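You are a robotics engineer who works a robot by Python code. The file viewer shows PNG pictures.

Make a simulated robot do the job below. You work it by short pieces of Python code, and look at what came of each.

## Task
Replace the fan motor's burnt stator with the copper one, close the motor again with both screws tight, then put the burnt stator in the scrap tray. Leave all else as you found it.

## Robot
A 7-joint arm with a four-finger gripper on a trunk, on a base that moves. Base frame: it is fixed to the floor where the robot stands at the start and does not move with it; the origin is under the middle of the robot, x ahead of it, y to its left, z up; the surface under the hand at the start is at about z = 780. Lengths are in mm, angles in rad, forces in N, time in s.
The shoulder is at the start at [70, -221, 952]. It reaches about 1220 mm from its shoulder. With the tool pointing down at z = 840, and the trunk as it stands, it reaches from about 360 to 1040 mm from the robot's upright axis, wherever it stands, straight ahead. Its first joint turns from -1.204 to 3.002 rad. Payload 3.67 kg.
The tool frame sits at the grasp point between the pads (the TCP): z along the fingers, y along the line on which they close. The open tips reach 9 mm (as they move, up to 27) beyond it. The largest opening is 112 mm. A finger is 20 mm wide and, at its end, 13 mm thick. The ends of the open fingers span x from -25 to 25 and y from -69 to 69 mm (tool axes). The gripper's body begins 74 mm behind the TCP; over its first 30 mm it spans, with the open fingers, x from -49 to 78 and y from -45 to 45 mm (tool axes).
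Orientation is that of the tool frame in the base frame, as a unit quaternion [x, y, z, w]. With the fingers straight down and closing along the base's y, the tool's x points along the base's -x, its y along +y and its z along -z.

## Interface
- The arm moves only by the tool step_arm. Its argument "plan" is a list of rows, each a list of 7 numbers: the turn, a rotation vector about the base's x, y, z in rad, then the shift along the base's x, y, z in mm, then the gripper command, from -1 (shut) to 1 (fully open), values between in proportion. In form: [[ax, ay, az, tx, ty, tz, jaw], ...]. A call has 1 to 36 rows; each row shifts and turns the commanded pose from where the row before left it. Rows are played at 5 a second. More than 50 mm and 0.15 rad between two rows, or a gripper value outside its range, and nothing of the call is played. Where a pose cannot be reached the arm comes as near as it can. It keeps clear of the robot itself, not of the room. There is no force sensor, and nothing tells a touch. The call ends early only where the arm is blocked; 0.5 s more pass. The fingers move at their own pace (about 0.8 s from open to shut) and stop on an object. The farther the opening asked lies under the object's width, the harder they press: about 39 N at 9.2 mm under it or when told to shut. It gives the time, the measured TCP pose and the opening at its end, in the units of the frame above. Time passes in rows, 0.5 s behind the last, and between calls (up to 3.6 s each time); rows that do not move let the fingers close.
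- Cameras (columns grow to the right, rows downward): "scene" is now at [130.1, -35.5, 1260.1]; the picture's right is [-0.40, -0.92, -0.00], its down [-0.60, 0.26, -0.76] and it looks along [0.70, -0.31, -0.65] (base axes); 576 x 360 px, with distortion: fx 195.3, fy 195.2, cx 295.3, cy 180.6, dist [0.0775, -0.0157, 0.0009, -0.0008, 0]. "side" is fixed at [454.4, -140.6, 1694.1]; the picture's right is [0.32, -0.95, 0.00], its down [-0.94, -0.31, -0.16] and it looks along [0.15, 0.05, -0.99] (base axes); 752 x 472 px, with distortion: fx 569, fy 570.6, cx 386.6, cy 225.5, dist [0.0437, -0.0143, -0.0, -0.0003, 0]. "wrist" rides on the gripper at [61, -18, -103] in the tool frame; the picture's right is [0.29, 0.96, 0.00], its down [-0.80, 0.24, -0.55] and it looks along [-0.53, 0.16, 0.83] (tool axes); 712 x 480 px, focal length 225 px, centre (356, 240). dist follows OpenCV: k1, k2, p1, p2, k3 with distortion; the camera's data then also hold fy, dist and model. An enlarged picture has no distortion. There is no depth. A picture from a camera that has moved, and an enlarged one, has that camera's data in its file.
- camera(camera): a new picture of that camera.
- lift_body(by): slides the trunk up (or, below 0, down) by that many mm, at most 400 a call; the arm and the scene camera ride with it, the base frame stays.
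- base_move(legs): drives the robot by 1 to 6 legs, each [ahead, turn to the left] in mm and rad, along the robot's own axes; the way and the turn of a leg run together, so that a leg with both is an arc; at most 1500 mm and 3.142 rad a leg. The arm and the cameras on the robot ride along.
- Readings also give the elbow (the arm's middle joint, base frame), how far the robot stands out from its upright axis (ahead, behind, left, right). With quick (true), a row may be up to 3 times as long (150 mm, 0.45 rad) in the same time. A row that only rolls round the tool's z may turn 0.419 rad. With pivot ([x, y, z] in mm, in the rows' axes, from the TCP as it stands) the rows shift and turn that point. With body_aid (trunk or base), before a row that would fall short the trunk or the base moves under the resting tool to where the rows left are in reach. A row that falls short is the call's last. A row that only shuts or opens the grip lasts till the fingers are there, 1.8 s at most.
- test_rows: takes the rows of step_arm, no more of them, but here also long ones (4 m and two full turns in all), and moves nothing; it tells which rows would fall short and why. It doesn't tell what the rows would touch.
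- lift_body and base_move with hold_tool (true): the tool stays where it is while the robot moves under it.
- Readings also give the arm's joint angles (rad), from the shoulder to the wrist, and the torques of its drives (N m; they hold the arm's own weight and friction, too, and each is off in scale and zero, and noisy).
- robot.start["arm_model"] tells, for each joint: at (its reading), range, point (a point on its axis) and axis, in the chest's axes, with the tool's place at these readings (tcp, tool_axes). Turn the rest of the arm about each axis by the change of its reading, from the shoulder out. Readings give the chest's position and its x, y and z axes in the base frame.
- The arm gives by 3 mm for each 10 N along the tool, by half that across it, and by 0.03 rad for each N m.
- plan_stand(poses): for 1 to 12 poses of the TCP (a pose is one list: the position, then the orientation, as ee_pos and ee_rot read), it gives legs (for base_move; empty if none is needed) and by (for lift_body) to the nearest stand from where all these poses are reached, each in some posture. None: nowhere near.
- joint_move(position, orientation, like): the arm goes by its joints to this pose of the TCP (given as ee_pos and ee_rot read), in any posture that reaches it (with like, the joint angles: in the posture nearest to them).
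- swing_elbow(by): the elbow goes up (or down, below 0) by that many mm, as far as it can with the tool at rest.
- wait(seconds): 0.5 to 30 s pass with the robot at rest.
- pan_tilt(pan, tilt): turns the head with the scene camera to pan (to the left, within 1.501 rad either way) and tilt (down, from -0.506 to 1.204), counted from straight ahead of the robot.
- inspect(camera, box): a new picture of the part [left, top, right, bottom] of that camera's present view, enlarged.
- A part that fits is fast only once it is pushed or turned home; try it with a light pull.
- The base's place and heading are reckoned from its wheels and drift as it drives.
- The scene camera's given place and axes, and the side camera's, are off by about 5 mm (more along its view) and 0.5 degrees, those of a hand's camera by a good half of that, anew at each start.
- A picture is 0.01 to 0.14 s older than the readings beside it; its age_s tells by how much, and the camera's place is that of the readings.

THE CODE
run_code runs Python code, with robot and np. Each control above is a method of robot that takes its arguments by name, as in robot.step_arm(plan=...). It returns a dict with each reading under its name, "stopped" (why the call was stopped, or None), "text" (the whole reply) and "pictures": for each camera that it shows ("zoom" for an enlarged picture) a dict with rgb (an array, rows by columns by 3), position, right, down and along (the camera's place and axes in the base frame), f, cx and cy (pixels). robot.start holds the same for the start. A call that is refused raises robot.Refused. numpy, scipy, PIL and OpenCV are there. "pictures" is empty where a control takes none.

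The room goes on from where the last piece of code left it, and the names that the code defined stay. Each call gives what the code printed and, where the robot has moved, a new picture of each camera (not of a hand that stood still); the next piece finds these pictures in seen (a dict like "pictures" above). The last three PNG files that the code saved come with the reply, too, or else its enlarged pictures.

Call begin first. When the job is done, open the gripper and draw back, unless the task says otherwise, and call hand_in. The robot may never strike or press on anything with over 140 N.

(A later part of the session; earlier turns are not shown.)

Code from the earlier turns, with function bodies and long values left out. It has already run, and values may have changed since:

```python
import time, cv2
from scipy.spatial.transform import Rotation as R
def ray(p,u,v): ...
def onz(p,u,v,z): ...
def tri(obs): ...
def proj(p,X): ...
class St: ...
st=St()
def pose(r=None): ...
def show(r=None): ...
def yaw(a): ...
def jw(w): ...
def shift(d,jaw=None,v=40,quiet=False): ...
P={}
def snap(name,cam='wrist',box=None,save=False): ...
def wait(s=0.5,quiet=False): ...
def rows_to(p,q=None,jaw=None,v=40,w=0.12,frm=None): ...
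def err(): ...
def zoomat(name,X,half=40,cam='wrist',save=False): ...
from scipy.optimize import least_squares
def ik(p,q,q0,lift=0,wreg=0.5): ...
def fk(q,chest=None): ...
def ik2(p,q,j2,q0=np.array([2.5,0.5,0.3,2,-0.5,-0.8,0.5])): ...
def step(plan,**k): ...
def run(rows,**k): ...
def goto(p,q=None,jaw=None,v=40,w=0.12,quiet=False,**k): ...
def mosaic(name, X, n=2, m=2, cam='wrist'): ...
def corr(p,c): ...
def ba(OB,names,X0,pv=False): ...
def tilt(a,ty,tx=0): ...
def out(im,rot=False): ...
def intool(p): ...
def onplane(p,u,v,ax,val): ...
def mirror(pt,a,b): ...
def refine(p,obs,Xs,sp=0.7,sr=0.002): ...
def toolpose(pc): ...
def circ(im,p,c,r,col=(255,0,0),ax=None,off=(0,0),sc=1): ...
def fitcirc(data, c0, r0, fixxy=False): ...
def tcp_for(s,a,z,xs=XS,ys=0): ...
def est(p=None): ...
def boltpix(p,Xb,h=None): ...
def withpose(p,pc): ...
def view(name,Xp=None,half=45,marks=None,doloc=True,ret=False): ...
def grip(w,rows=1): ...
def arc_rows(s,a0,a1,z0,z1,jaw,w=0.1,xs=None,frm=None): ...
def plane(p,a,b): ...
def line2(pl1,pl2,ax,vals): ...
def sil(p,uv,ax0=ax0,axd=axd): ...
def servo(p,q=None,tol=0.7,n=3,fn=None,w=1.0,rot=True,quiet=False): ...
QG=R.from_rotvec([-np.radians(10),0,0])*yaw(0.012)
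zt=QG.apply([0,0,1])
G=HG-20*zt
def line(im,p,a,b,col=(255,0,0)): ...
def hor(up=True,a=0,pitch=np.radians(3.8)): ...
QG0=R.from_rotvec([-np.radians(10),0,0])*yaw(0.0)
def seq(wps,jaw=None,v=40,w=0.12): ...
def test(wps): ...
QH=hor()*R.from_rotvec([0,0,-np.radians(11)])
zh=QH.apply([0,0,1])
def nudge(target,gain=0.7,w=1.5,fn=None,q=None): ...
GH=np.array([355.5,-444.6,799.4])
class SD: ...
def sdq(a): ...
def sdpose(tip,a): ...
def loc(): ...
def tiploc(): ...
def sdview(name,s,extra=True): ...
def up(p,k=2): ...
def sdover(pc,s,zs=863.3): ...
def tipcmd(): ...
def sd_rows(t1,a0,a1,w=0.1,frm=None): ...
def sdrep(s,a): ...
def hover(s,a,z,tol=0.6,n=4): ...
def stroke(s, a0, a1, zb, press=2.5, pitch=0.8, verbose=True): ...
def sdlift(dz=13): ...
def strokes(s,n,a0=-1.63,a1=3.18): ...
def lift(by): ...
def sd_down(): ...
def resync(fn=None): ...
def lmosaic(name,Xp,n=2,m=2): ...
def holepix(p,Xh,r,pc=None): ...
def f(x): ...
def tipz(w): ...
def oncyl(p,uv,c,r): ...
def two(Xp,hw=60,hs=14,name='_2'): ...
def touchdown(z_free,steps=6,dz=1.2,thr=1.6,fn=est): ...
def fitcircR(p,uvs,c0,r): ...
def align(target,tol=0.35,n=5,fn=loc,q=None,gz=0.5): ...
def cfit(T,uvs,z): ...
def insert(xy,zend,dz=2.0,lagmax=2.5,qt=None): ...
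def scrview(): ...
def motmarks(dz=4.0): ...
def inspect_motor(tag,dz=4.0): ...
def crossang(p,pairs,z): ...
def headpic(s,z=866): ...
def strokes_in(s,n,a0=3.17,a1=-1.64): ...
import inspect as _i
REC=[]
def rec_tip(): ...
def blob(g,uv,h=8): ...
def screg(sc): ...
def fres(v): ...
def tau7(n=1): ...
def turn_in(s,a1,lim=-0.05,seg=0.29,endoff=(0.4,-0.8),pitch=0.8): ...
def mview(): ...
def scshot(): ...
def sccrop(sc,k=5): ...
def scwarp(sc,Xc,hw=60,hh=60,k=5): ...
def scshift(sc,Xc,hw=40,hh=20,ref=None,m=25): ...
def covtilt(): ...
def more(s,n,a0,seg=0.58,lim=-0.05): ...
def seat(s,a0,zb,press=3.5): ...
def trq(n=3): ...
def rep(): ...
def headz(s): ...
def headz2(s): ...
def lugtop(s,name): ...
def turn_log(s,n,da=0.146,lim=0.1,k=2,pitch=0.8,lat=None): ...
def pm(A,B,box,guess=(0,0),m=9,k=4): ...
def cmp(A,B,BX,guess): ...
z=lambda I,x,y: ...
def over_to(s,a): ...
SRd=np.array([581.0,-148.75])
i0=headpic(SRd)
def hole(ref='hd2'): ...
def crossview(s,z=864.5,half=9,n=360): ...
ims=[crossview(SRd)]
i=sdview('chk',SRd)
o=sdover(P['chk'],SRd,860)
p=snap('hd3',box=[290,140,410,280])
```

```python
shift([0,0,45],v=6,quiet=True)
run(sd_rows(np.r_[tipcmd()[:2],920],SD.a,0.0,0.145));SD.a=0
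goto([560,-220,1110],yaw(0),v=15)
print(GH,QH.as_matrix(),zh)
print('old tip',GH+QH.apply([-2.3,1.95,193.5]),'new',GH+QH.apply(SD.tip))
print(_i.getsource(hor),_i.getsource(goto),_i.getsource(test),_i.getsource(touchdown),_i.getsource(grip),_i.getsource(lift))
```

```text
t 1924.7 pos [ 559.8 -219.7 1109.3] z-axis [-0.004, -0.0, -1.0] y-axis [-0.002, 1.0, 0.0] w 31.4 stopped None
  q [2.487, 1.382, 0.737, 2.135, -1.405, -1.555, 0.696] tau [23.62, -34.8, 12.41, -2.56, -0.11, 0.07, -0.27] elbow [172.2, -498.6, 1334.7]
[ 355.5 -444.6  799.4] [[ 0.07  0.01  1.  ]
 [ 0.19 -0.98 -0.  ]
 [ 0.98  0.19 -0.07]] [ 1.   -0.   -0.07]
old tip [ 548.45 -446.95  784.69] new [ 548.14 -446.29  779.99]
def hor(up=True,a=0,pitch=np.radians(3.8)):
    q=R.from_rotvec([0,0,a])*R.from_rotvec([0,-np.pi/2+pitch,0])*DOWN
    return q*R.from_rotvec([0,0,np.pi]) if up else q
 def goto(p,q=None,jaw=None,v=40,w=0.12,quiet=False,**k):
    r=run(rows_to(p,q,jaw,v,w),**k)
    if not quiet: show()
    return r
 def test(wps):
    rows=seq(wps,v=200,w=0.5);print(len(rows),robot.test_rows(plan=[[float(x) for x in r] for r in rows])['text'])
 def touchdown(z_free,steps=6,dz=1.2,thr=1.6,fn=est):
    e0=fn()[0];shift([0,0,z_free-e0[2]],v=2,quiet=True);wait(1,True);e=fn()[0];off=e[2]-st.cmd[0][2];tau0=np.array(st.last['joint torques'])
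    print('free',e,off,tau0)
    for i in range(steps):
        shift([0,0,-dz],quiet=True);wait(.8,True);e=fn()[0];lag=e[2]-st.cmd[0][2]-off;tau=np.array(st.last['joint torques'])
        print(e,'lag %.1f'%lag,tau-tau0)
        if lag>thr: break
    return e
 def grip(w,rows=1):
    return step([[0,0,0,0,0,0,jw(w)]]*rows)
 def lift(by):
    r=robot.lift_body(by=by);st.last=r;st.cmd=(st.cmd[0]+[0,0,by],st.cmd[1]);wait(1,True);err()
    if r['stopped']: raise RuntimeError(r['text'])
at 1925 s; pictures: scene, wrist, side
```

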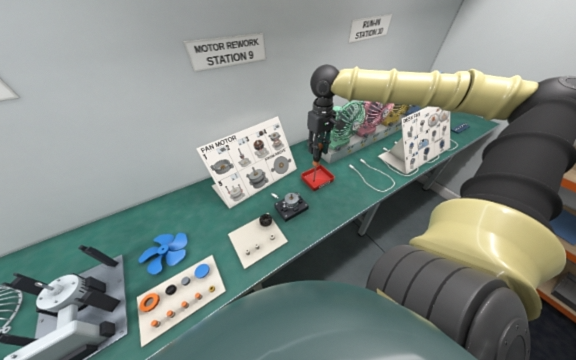

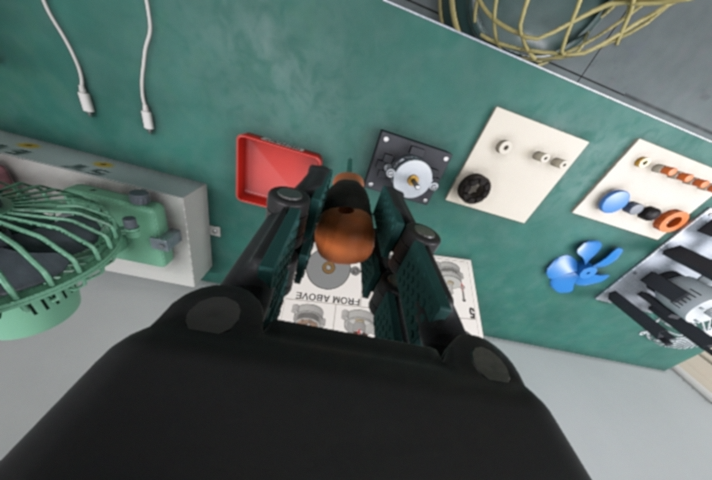

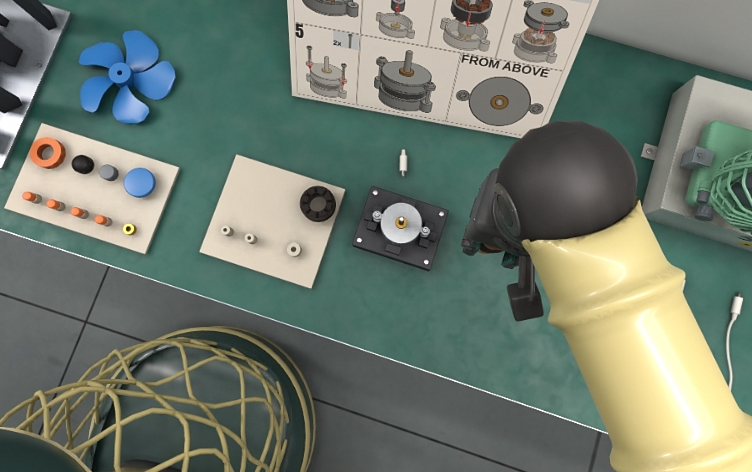

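```python
GH0,QH0=GH.copy(),QH
b_old=GH0+QH0.apply([-0.5,0.3,10]);t_old=GH0+QH0.apply([-2.3,1.95,193.5]);dw=(t_old-b_old)/np.linalg.norm(t_old-b_old)
b_new=np.array([0.7,0.3,10]);q1=QH0*R.from_rotvec([0,0,0.25]);dl=q1.apply(SD.tip-b_new);dl/=np.linalg.norm(dl)
QH=R.from_rotvec(np.cross(dl,dw))*q1;GH=b_old-QH.apply(b_new);zh=QH.apply([0,0,1.])
print(GH,QH.as_matrix(),GH+QH.apply(SD.tip))
sd_down()
p=snap('hd4',box=[230,60,480,300]);out(p['rgb'])
```

```text
[ 355.44 -444.53  797.96] [[ 0.03 -0.01  1.  ]
 [-0.06 -1.   -0.01]
 [ 1.   -0.06 -0.03]] [ 548.59 -446.95  784.68]
  err pos [-0.1  0.8 -1.6] rot(mrad) [8.48 0.3  2.72]
9 would fall short: row 3, 4, 5 (row 3: joint 7 at its end (1 is at the shoulder); short by 21.0 mm and 0.314 rad; another posture of the arm reaches the last pose; with body_aid the robot looks for a place from which the rows are in reach)
!! stopped/short: None t: 1934.7
ee_pos: [510.3, -401.7, 1051.4]
ee_rot: [0.974, 0.228, 0.003, -0.001]
gripper_width: 31.4
joint angles: [2.606, 1.724, 0.841, 1.993, -1.574, -1.894, 3.019]
joint torques: [15.8, -43.99, 11.99, 0.33, -0.17, 0.03, -0.42]
elbow: [68.3, -511.2, 1120.0]
out of reach, approached as far as the arm can: row 18 (row 18: joint 7 at its end (1 is at the shoulder); short by 3.0 mm and 0.035 rad)
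joints allow a turn about the tool's z of: [0.0, -5.934]
trunk travel left (down, up): [-625.0, 215.0]
robot x, y, heading: [-7.4, 226.9, 0.016]
stands out: [579.0, 280.0, 300.0, 824.0]
chest position: [-6.3, 220.3, 1180.2]
chest axes: [[0.9999, 0.0148, -0.0003], [-0.0148, 0.9999, 0.005], [0.0003, -0.005, 1.0]]
head pan, tilt: [-0.6, 0.799]
Traceback (most recent call last):
  File "code145", line 6, in <module>
    sd_down()
    ~~~~~~~^^
  File "code68", line 9, in sd_down
    for p,q in W[:4]: goto(p,q,v=12,w=0.07)
                      ~~~~^^^^^^^^^^^^^^^^^
  File "code16", line 22, in goto
    r=run(rows_to(p,q,jaw,v,w),**k)
  File "code16", line 19, in run
    if st.bad: raise RuntimeError('move ended early')
               ^^^^^^^^^^^^^^^^^^^^^^^^^^^^^^^^^^^^^^
RuntimeError: move ended early
at 1935 s; pictures: scene, wrist, side
```

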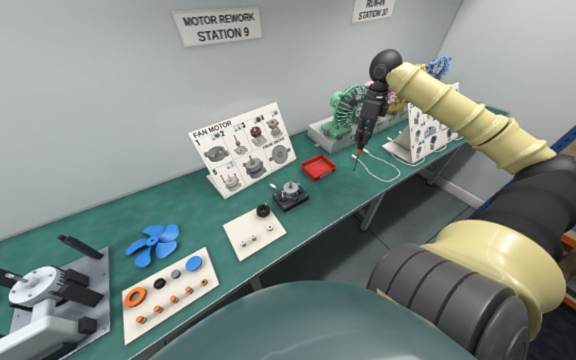

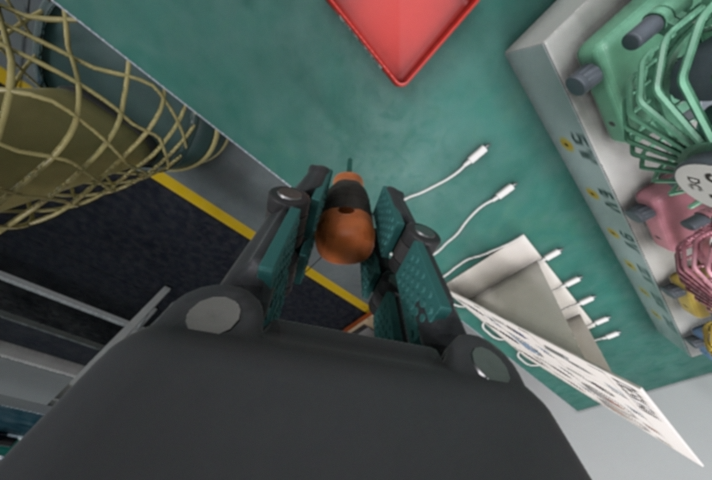

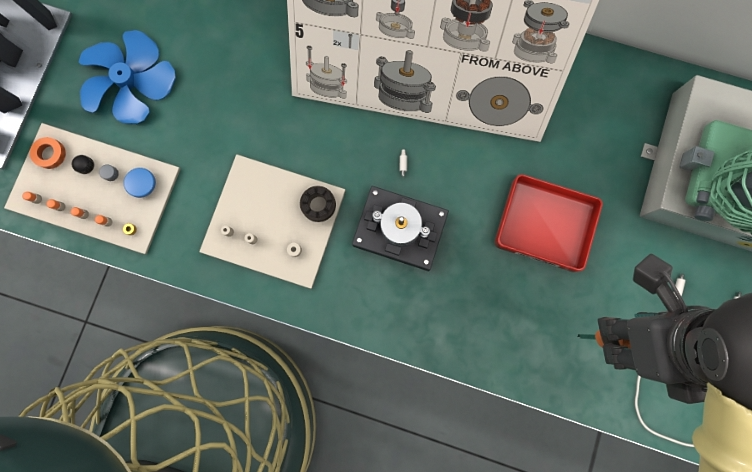

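```python
r=robot.swing_elbow(by=200);st.last=r;show();resync()
W=[([500,-420,1050],yaw(-3.0)),([440,-440,990],hor(True,0,0.8)),([390,-444,880],hor(True,0,0.1)),(GH+[0,0,15],QH),(GH,QH)]
test(W)
```

```text
t 1940.5 pos [ 508.9 -400.6 1052.8] z-axis [0.005, 0.005, -1.0] y-axis [0.442, -0.897, -0.003] w 31.4 stopped None
  q [1.88, 1.691, 1.454, 2.0, -1.527, -1.752, 3.011] tau [16.07, -16.16, 12.97, -1.21, -0.26, 0.04, -0.41] elbow [49.0, -515.2, 1184.3]
resync [-1.39  1.34  1.66]
7 would fall short: row 1, 2, 3 (row 1: joint 7 at its end (1 is at the shoulder); short by 21.0 mm and 0.314 rad; another posture of the arm reaches the last pose; with body_aid the robot looks for a place from which the rows are in reach)
at 1941 s; pictures: scene, wrist, side
```

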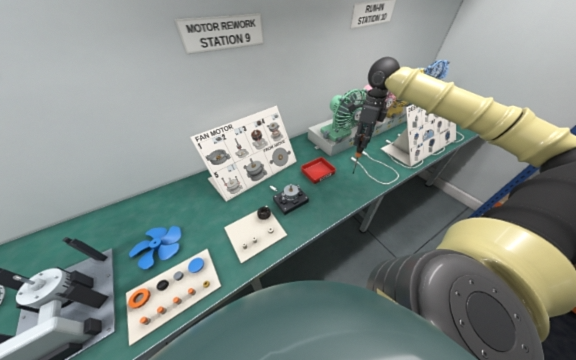

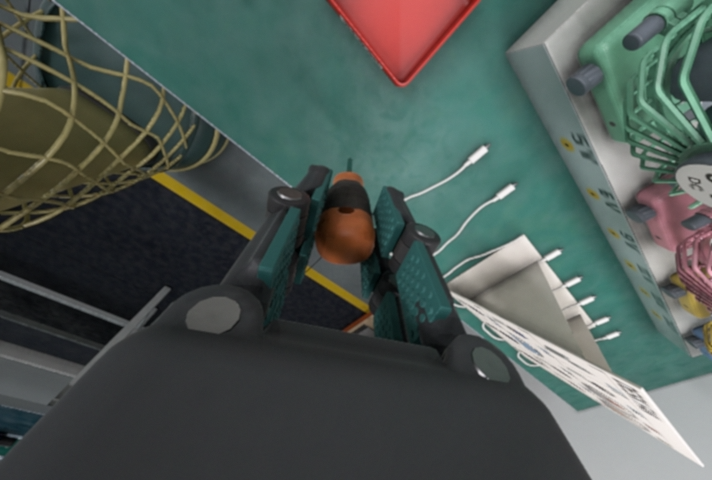

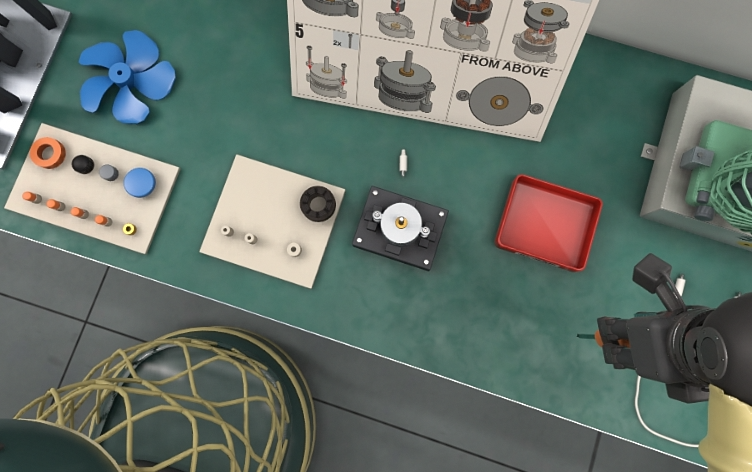

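```python
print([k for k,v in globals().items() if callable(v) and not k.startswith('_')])
AM=robot.start['arm_model'];print(AM)
print(st.last['text'])
```

```text
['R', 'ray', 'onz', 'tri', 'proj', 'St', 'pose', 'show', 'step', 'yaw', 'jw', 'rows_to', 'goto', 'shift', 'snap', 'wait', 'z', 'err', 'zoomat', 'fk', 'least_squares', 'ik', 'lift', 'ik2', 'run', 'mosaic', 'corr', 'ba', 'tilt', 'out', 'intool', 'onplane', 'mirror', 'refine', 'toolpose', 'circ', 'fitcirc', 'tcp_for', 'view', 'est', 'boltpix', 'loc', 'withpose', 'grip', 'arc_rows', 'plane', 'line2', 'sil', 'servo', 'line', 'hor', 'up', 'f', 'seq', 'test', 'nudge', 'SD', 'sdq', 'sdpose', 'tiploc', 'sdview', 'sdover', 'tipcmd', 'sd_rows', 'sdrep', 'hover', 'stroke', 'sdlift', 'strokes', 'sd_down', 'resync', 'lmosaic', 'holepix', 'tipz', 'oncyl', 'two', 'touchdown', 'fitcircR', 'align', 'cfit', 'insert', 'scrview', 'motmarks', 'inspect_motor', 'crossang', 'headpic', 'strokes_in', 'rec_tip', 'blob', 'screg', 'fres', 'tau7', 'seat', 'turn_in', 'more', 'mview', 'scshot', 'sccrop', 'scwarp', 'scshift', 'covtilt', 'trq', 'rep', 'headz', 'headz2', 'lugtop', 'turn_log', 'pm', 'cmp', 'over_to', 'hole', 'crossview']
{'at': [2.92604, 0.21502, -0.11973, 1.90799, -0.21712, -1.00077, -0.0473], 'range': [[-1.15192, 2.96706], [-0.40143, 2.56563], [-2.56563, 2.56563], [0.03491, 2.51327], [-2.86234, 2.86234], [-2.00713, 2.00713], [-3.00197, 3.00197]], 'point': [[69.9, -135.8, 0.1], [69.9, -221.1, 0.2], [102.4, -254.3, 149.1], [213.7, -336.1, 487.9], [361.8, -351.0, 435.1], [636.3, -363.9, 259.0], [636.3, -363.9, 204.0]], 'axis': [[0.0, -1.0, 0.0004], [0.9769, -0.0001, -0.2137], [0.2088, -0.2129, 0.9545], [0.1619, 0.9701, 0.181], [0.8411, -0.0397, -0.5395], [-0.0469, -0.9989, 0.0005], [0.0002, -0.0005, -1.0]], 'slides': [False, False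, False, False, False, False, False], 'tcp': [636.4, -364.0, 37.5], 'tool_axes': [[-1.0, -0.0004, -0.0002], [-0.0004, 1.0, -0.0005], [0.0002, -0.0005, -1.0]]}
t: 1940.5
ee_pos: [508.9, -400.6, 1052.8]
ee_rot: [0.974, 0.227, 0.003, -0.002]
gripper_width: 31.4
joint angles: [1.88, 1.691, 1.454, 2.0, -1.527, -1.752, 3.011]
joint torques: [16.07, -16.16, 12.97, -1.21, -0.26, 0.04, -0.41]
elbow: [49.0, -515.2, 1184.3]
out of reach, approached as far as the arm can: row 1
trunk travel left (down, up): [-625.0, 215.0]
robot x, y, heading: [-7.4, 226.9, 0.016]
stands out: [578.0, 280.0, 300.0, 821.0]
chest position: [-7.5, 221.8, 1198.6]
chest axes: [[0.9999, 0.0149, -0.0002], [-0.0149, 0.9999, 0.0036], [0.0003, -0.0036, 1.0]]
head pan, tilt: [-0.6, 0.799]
at 1941 s; pictures: none, as the robot has not moved
```

```python
def ik3(p,q,q0,fix=None):
    def f(x):
        a,b,_=fk(x)
        return np.r_[a-p,300*(b*q.inv()).as_rotvec(),0.02*(x-q0),[50*(x[fix[0]]-fix[1])] if fix else []]
    s=least_squares(f,q0);return s.x,np.linalg.norm(s.fun[:6])
qn=np.array(st.last['joint angles'])
for j3 in [1.45,0.84,0.3,-0.2]:
    print('j3',j3);x=qn.copy()
    for t in np.linspace(qn[2],j3,6): x,_=ik3(st.cmd[0],st.cmd[1],x,(2,t))
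    frm=st.cmd
    for p,q in [st.cmd]+W:
        for t in np.linspace(0,1,6)[1:]:
            pp=frm[0]+(np.array(p)-frm[0])*t;qq=R.from_rotvec((q*frm[1].inv()).as_rotvec()*t)*frm[1]
            x,r=ik3(pp,qq,x,(2,j3))
        frm=(np.array(p,float),q);pts=fk(x)[2]
        print('  ',np.round(p),x,'%.1f'%r,np.round(pts[3]),np.round(pts[5]))
```

```text
j3 1.45
   [ 509. -400. 1053.] [ 1.88  1.69  1.45  2.   -1.53 -1.75  3.01] 0.0 [  50. -519. 1184.] [ 508. -401. 1275.]
   [ 500 -420 1050] [ 1.88  1.72  1.45  1.98 -1.54 -1.76  3.29] 0.0 [  38. -518. 1180.] [ 500. -420. 1272.]
   [ 440 -440  990] [ 1.59  2.18  1.45  2.26 -1.75 -0.73  3.29] 0.0 [-194. -450. 1187.] [ 286. -440. 1149.]
   [ 390 -444  880] [ 0.5   1.98  1.45  2.14 -4.65 -1.09  6.08] 0.0 [ -13. -492. 1345.] [ 170. -444.  902.]
   [ 355. -445.  813.] [ 0.32  1.83  1.45  2.04 -4.66 -1.34  6.11] 0.0 [  39. -511. 1287.] [ 134. -442.  820.]
   [ 355. -445.  798.] [ 0.3   1.8   1.45  2.02 -4.66 -1.36  6.11] 0.0 [  45. -514. 1273.] [ 134. -442.  805.]
j3 0.84
   [ 509. -400. 1053.] [ 2.57  1.74  0.84  2.   -1.59 -1.87  3.01] 0.0 [  62. -515. 1133.] [ 508. -401. 1275.]
   [ 500 -420 1050] [ 2.6   1.77  0.84  1.98 -1.62 -1.9   3.29] 0.0 [  54. -513. 1117.] [ 500. -420. 1272.]
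   [ 440 -440  990] [ 2.92  2.56  1.04  2.26 -2.07 -1.73  2.94] 1.3 [  -2. -310.  786.] [ 287. -439. 1149.]
   [ 390 -444  880] [ 2.02  2.53  0.84  2.14 -0.3  -0.2   1.28] 0.0 [-287. -324.  995.] [ 170. -444.  902.]
   [ 355. -445.  813.] [ 2.3   2.82  0.84  2.04 -0.84 -0.48  1.65] 0.0 [-276. -192.  855.] [ 134. -442.  820.]
   [ 355. -445.  798.] [ 2.34  2.85  0.84  2.02 -0.89 -0.52  1.66] 0.0 [-267. -178.  839.] [ 134. -442.  805.]
j3 0.3
   [ 509. -400. 1053.] [ 3.32  2.09  0.43  2.   -1.89 -2.3   2.93] 1.5 [ 148. -455.  961.] [ 510. -400. 1275.]
   [ 500 -420 1050] [ 3.31  2.13  0.48  1.98 -1.95 -2.35  3.17] 1.9 [ 149. -447.  946.] [ 502. -419. 1272.]
   [ 440 -440  990] [ 2.93  2.56  1.03  2.26 -2.08 -1.73  2.94] 4.9 [   0. -311.  786.] [ 291. -438. 1149.]
   [ 390 -444  880] [ 1.89  2.43  0.82  2.14  0.6  -0.23  0.43] 3.9 [-278. -364. 1056.] [ 170. -442.  898.]
   [ 355. -445.  813.] [ 1.73  2.28  0.65  2.04  1.06 -0.6   0.03] 3.0 [-242. -411. 1116.] [ 134. -440.  817.]
   [ 355. -445.  798.] [ 1.73  2.24  0.61  2.01  1.1  -0.65 -0.01] 2.8 [-228. -422. 1119.] [ 134. -441.  802.]
j3 -0.2
   [ 509. -400. 1053.] [ 3.32  2.06  0.4   1.99 -1.86 -2.28  2.95] 7.4 [ 146. -462.  975.] [ 516. -398. 1276.]
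   [ 500 -420 1050] [ 3.31  2.1   0.45  1.97 -1.93 -2.33  3.19] 7.4 [ 148. -453.  956.] [ 509. -417. 1272.]
   [ 440 -440  990] [ 2.93  2.55  1.02  2.26 -2.09 -1.73  2.95] 8.2 [   2. -312.  787.] [ 294. -436. 1149.]
   [ 390 -444  880] [ 1.89  2.42  0.81  2.14  0.67 -0.24  0.36] 7.7 [-276. -366. 1057.] [ 171. -440.  894.]
   [ 355. -445.  813.] [ 1.73  2.27  0.63  2.03  1.08 -0.63  0.01] 7.3 [-237. -414. 1116.] [ 135. -439.  812.]
   [ 355. -445.  798.] [ 1.73  2.23  0.59  2.01  1.12 -0.68 -0.03] 7.3 [-222. -426. 1120.] [ 135. -439.  797.]
at 1941 s; pictures: none, as the robot has not moved
```

```python
def testf(wps,v=30,w=0.15):
    rows=seq(wps,v=v,w=w);assert len(rows)<=36,len(rows)
    t=robot.test_rows(plan=[[float(x) for x in r] for r in rows])['text'];print(len(rows),t);return t
C={}
for a1 in [0.5,0.8]:
    C[a1]=[([500,-420,1050],hor(True,a1,1.57)),([440,-440,990],hor(True,a1,0.8)),([400,-444,910],hor(True,a1*0.6,0.25)),([390,-444,880],hor(True,0,0.1)),(GH+[0,0,15],QH),(GH,QH)]
    testf(C[a1])
```

```text
18 every row is in reach
22 every row is in reach
at 1941 s; pictures: scene, wrist, side
```

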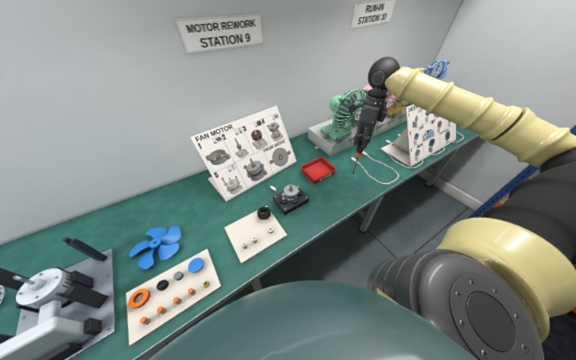

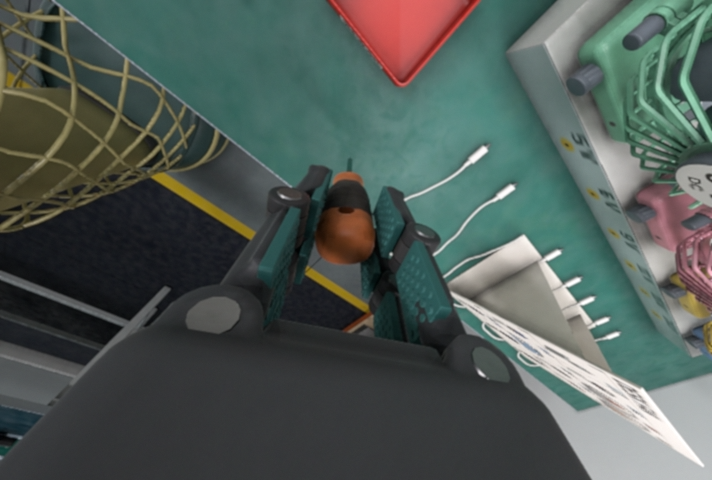

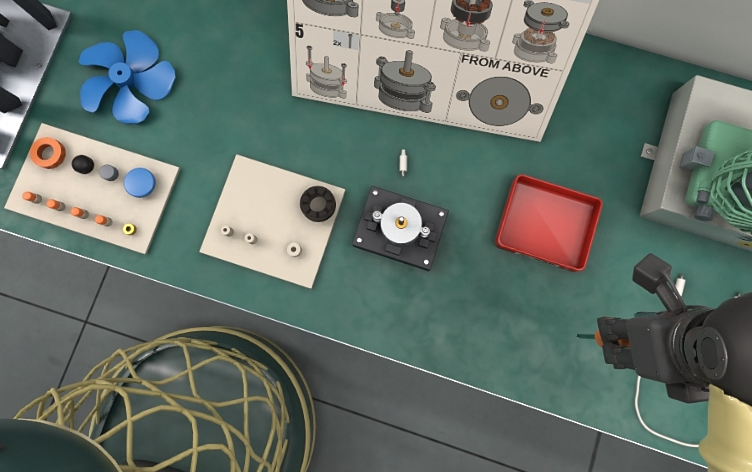

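```python
Wn=C[0.5]
for p,q in Wn[:2]: goto(p,q,v=10,w=0.05)
testf(Wn[2:])
```

```text
t 1941.5 pos [ 500.7 -421.5 1048.1] z-axis [-0.001, -0.004, -1.0] y-axis [0.479, -0.878, 0.003] w 31.4 stopped None
  q [1.913, 1.712, 1.431, 1.979, -1.543, -1.777, 2.93] tau [14.73, -18.69, 12.93, -0.51, -0.25, -0.04, -0.4] elbow [38.4, -511.9, 1174.0]
t 1945.2 pos [ 441.  -438.   988.3] z-axis [0.609, 0.334, -0.719] y-axis [0.481, -0.877, -0.0] w 31.4 stopped None
  q [2.094, 2.189, 1.25, 2.08, -1.356, -1.166, 2.534] tau [-1.62, -25.28, 11.97, 3.18, 0.38, 1.06, -0.34] elbow [-158.9, -439.1, 1040.5]
11 every row is in reach
at 1945 s; pictures: scene, wrist, side
```

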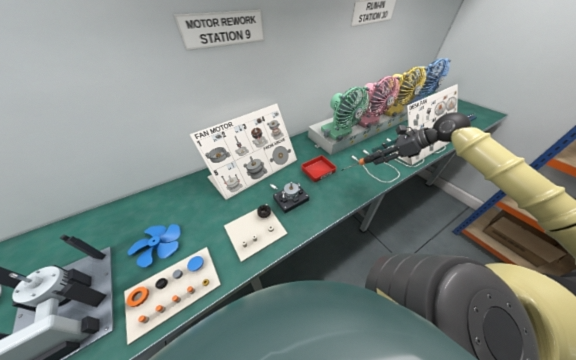

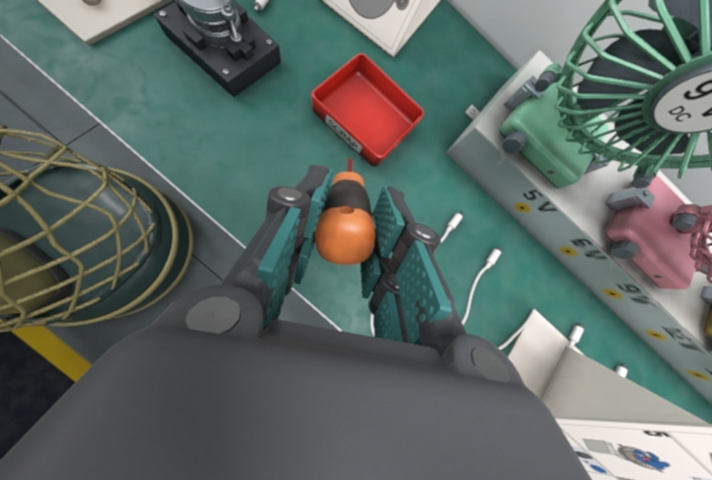

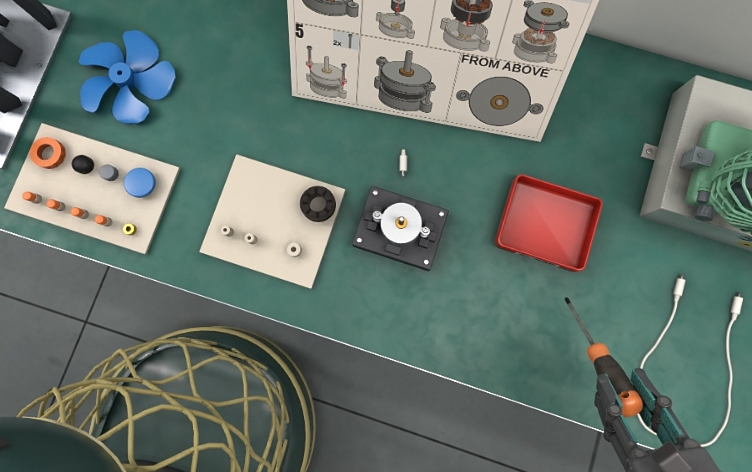

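```python
for p,q in Wn[2:4]: goto(p,q,v=8,w=0.04)
wait(1,True);err()
goto(GH+[0,0,30],QH,v=8,w=0.04);nudge(GH+[0,0,30],0.7,q=QH)
shift([0,0,-15],v=3,quiet=True)
nudge(GH+[0,0,15],0.7,q=QH);nudge(GH+[0,0,15],0,q=QH);show()
p=snap('hd4',box=[230,60,480,300]);out(p['rgb'])
out(zoomat('_s',GH+[50,0,0],30,'scene')['rgb'])
```

```text
t 1949.3 pos [ 398.7 -442.5  910.2] z-axis [0.925, 0.284, -0.254] y-axis [0.294, -0.956, 0.002] w 31.4 stopped None
  q [2.175, 2.52, 1.026, 2.087, -1.04, -0.7, 2.065] tau [-8.74, -23.2, 11.11, 8.48, 0.81, 0.86, -0.33] elbow [-252.0, -328.2, 932.9]
t 1951.5 pos [ 389.5 -443.9  878.4] z-axis [0.995, 0.004, -0.103] y-axis [0.004, -1.0, 0.001] w 31.4 stopped None
  q [2.061, 2.564, 0.885, 2.161, -0.672, -0.225, 1.663] tau [-10.56, -19.26, 11.0, 9.21, 0.07, 0.15, -0.44] elbow [-288.1, -306.8, 960.5]
  err pos [-0.4  0.2 -1.3] rot(mrad) [-1.2   3.23  4.31]
t 1954.6 pos [ 354.6 -444.3  826.3] z-axis [0.999, -0.015, -0.037] y-axis [-0.017, -0.998, -0.055] w 31.4 stopped None
  q [1.988, 2.562, 0.77, 2.087, 0.215, -0.319, 0.777] tau [-12.7, -16.08, 10.83, 9.2, 0.14, -1.35, -0.31] elbow [-302.3, -307.6, 985.2]
  err [ 0.31  1.25 -0.22] [-2.04  4.79 -1.14]
  err [1.18 0.85 0.79] [-2.49  2.95 -4.  ]
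  err [ 0.23  0.04 -0.35] [ 6.38  1.5  -1.58]
t 1961.6 pos [ 354.9 -445.   812.1] z-axis [0.999, -0.013, -0.036] y-axis [-0.015, -0.998, -0.065] w 31.4 stopped None
  q [1.998, 2.555, 0.74, 2.066, 0.253, -0.337, 0.731] tau [-13.29, -16.6, 10.59, 10.23, 0.14, -1.46, -0.32] elbow [-300.3, -307.7, 978.1]
at 1962 s; pictures: scene, wrist, side, v0160.png, v0161.png
```

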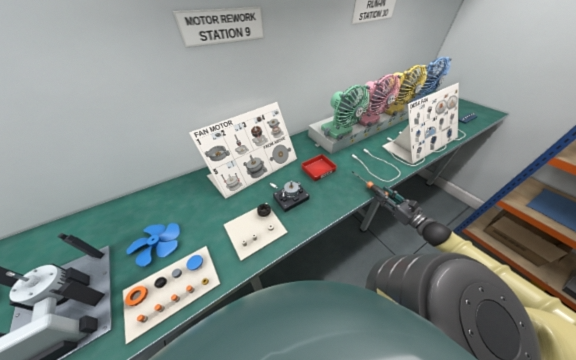

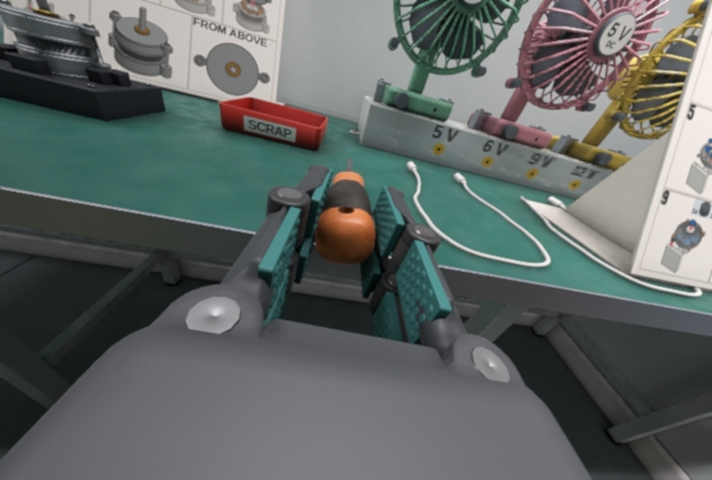

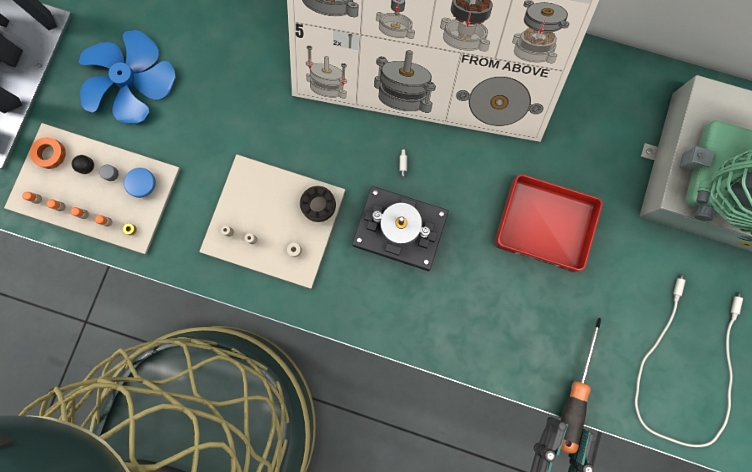

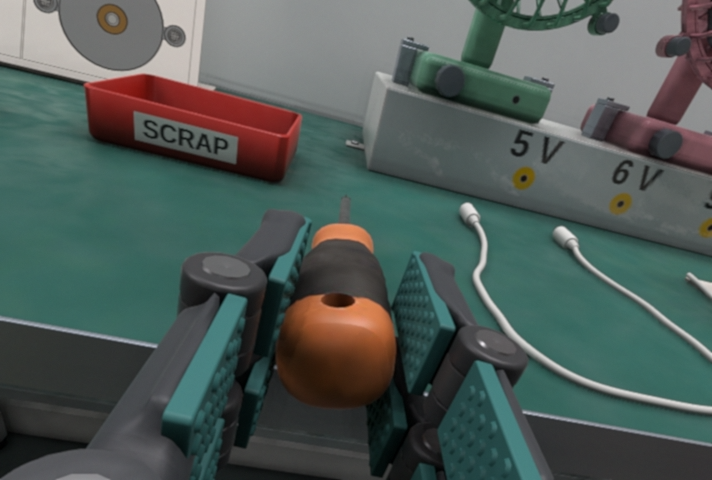

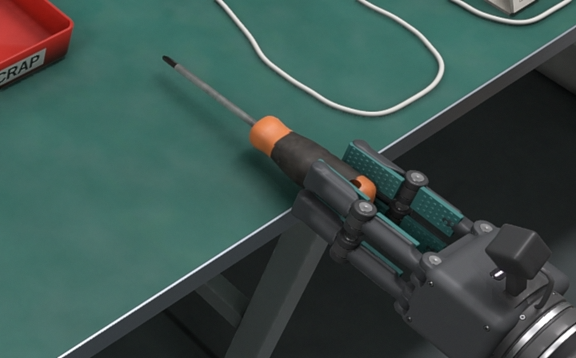

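```python
shift([0,0,-9],v=2,quiet=True)
for i in range(9):
    T=trq(2);e,q=est()[:2];print(e-GH,'cmd',st.cmd[0][2]-GH[2],T[3:6],1000*(q*QH.inv()).as_rotvec())
    if T[5]>-1.05 or e[2]<GH[2]-1.0: break
    shift([0,0,-1.3],quiet=True)
p=snap('hd5',box=[230,60,480,300]);out(p['rgb'])
out(zoomat('_s',GH+[50,0,0],30,'scene')['rgb'])
```

```text
[-1.27 -0.31  5.16] cmd 5.603782083654437 [ 9.34  0.07 -1.54] [ 5.21  1.37 -3.67]
[-1.5  -0.36  4.14] cmd 4.3037820836544824 [ 9.11  0.07 -1.56] [ 5.43  0.35 -1.2 ]
[-0.01 -0.36  3.07] cmd 3.003782083654528 [ 8.41  0.04 -1.66] [ 4.93  0.56 -1.62]
[-0.96 -1.09  2.77] cmd 1.7037820836545734 [ 8.8   0.04 -1.65] [ 3.24 -4.47  6.23]
[-0.65 -0.62 -0.01] cmd 0.4037820836546189 [ 8.39  0.03 -1.69] [ 1.91 -5.29  6.99]
[-1.27 -0.63 -0.27] cmd -0.8962179163453357 [ 8.48 -0.04 -1.7 ] [ 2.14 -4.34  5.5 ]
[-1.1  -0.31 -1.6 ] cmd -2.19621791634529 [ 6.77  0.03 -1.12] [ 1.47 -7.3   8.13]
at 1974 s; pictures: scene, wrist, side, v0162.png, v0163.png
```

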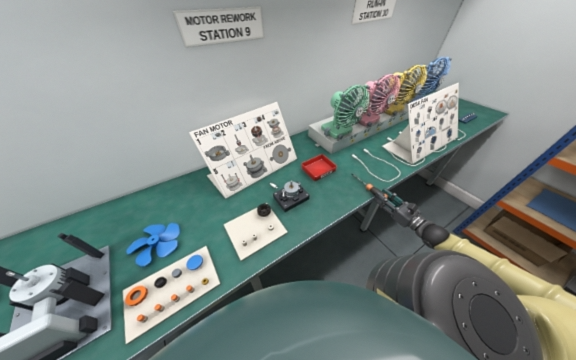

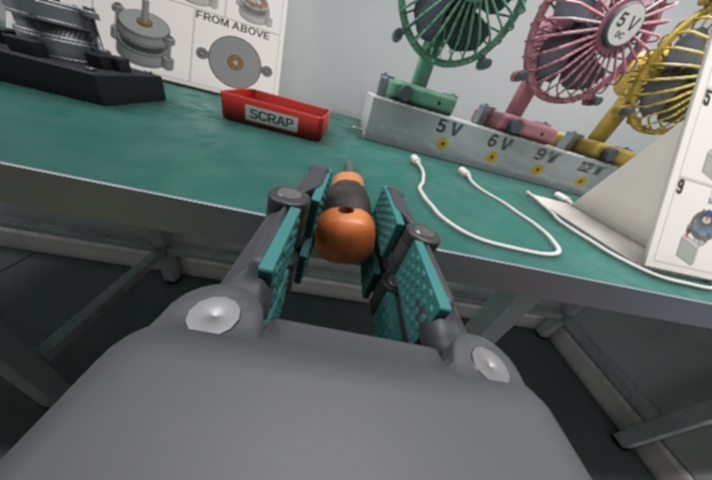

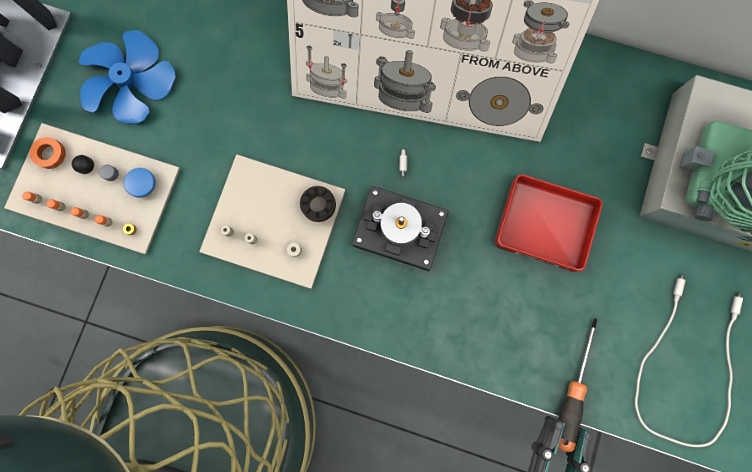

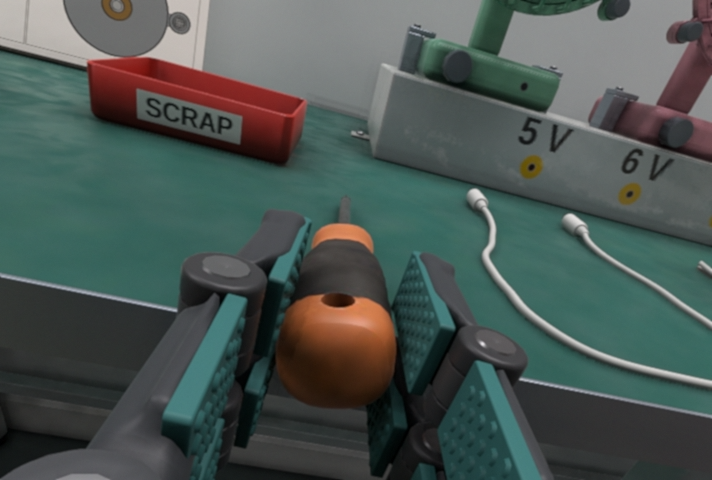

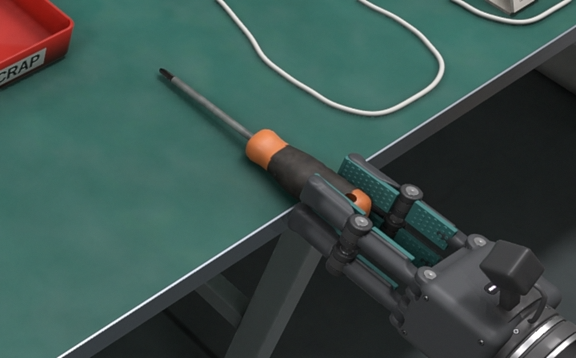

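```python
grip(28);grip(33);grip(38);wait(1,True);grip(48);wait(1.5)
p=snap('hd5',box=[230,60,480,300]);out(p['rgb'])
out(zoomat('_s',GH+[50,0,0],30,'scene')['rgb'])
```

```text
t 1979.3 pos [ 354.8 -444.3  796.8] z-axis [0.999, -0.012, -0.034] y-axis [-0.014, -0.998, -0.058] w 47.7 stopped None
  q [1.918, 2.464, 0.688, 2.04, 0.616, -0.408, 0.396] tau [-11.91, -14.4, 10.2, 8.14, -0.04, -1.46, -0.44] elbow [-286.0, -343.5, 1020.9]
at 1979 s; pictures: scene, wrist, side, v0164.png, v0165.png
```

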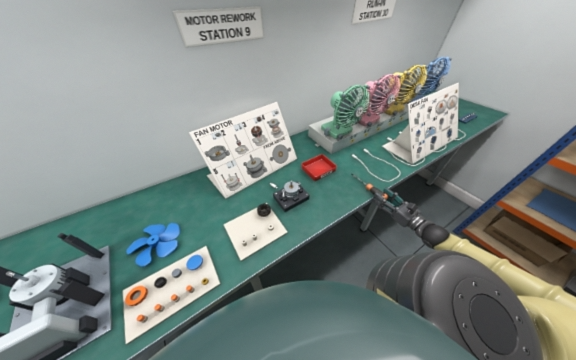

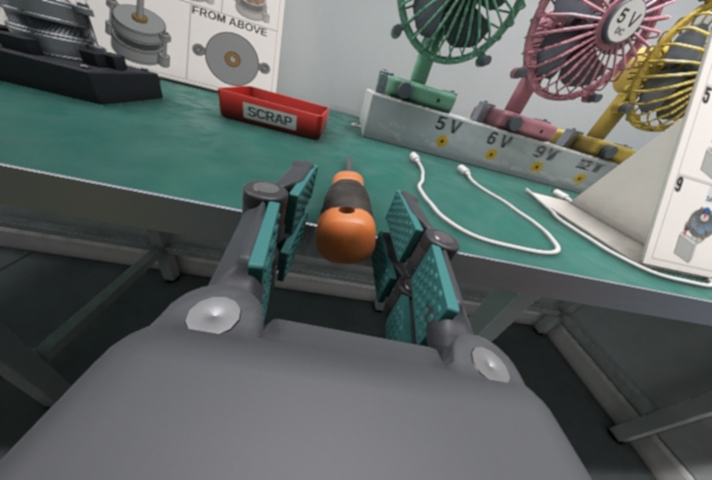

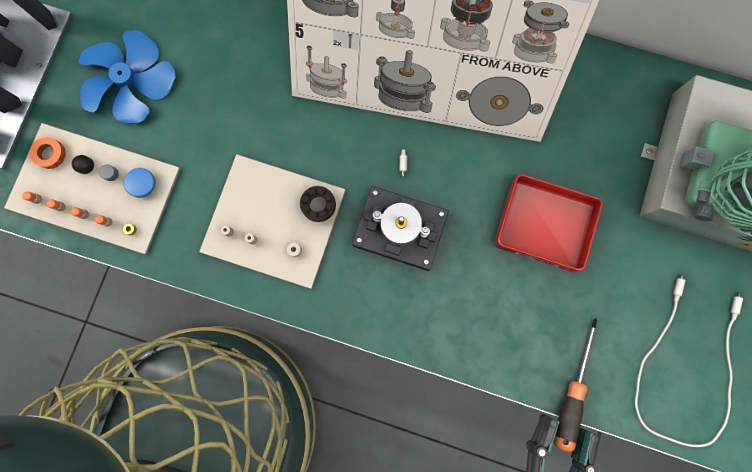

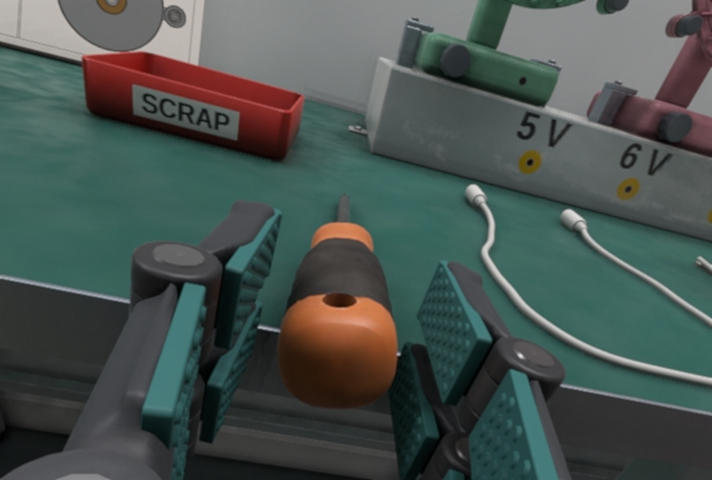

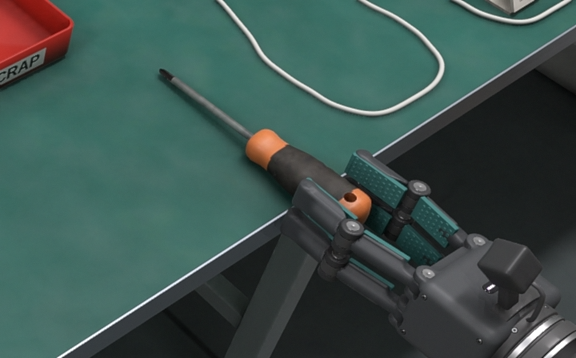

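```python
testf([(st.cmd[0]-55*zh,st.cmd[1])],v=10)
shift(-55*zh,v=5)
WE=[([305,-444,880],hor(True,0,0.1)),([350,-444,920],hor(True,0.3,0.25)),([440,-440,990],hor(True,0.5,0.8)),([500,-420,1030],hor(True,0.6,1.57)),([520,-380,1030],yaw(-1.5)),([520,-330,1020],yaw(0))]
testf(WE,v=45,w=0.2)
print(G,QG.as_matrix(),QG0.as_matrix(),zt)
```

```text
6 every row is in reach
t 1982.2 pos [ 298.9 -445.   798.2] z-axis [0.999, -0.012, -0.034] y-axis [-0.014, -0.998, -0.058] w 47.7 stopped None
  q [1.695, 2.403, 0.684, 2.053, 0.855, -0.607, 0.202] tau [-15.69, -5.05, 9.89, 6.32, -0.18, -1.52, -0.43] elbow [-291.2, -367.9, 1107.9]
25 would fall short: row 13, 14, 15, 16, 17, 18, 19, 20, 21, 22, 23, 24, 25 (row 13: joint 2, 3 at its end (1 is at the shoulder); short by 5.0 mm and 0.087 rad; another posture of the arm reaches the last pose; with body_aid the robot looks for a place from which the rows are in reach)
[ 452.   -708.93  816.  ] [[-1.   -0.01  0.  ]
 [-0.01  0.98 -0.17]
 [ 0.   -0.17 -0.98]] [[-1.    0.    0.  ]
 [ 0.    0.98 -0.17]
 [-0.   -0.17 -0.98]] [ 0.   -0.17 -0.98]
at 1982 s; pictures: scene, wrist, side
```

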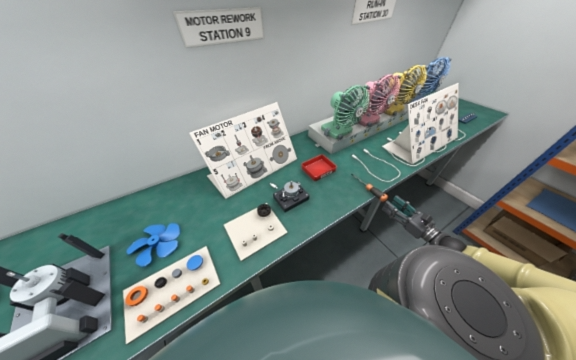

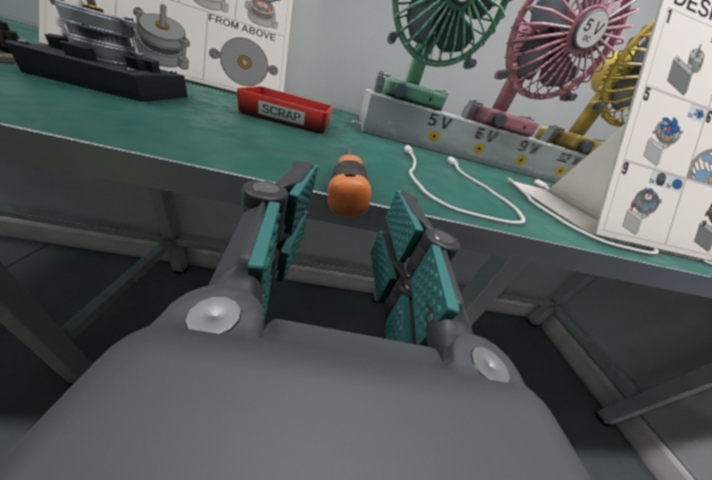

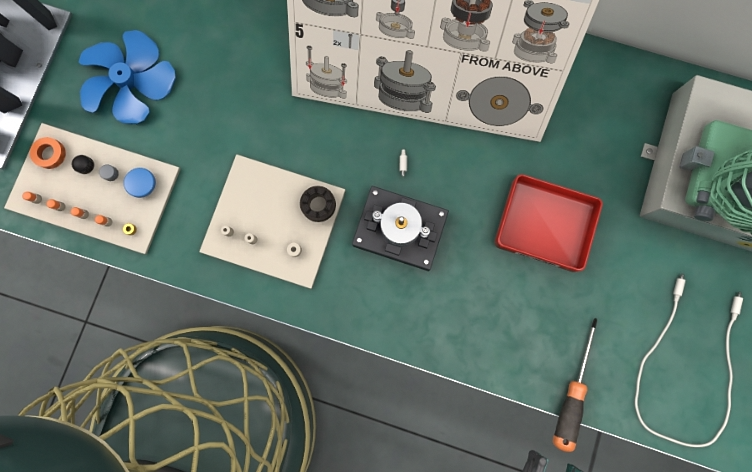

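```python
W0=[([305,-444,880],hor(True,0,0.1)),([440,-440,980],hor(True,0,0.8)),([520,-400,1030],yaw(-3.0)),([560,-300,1070],yaw(-1.5)),([590,-200,1080],yaw(0))]
testf(W0,v=45,w=0.2)
W1=[([305,-444,880],hor(True,0,0.1)),([440,-440,980],hor(True,0,0.8)),([520,-400,1030],yaw(-2.6)),([560,-300,1070],yaw(-1.5)),([590,-200,1080],yaw(0))]
testf(W1,v=45,w=0.2)
W2_=[([305,-444,880],hor(True,0,0.1)),([340,-444,930],hor(True,0,0.1)*R.from_rotvec([0,0,-1.5])),([380,-444,960],hor(True,0,0.1)*R.from_rotvec([0,0,-3.1])),([480,-420,1000],yaw(0))]
testf(W2_,v=45,w=0.2)
W3_=[([305,-444,880],hor(True,0,0.1)),([340,-444,930],hor(True,0,0.1)*R.from_rotvec([0,0,1.5])),([380,-444,960],hor(True,0,0.1)*R.from_rotvec([0,0,3.1])),([480,-420,1000],yaw(0))]
testf(W3_,v=45,w=0.2)
```

```text
26 every row is in reach
25 every row is in reach
27 every row is in reach
27 every row is in reach
at 1982 s; pictures: scene, wrist, side
```

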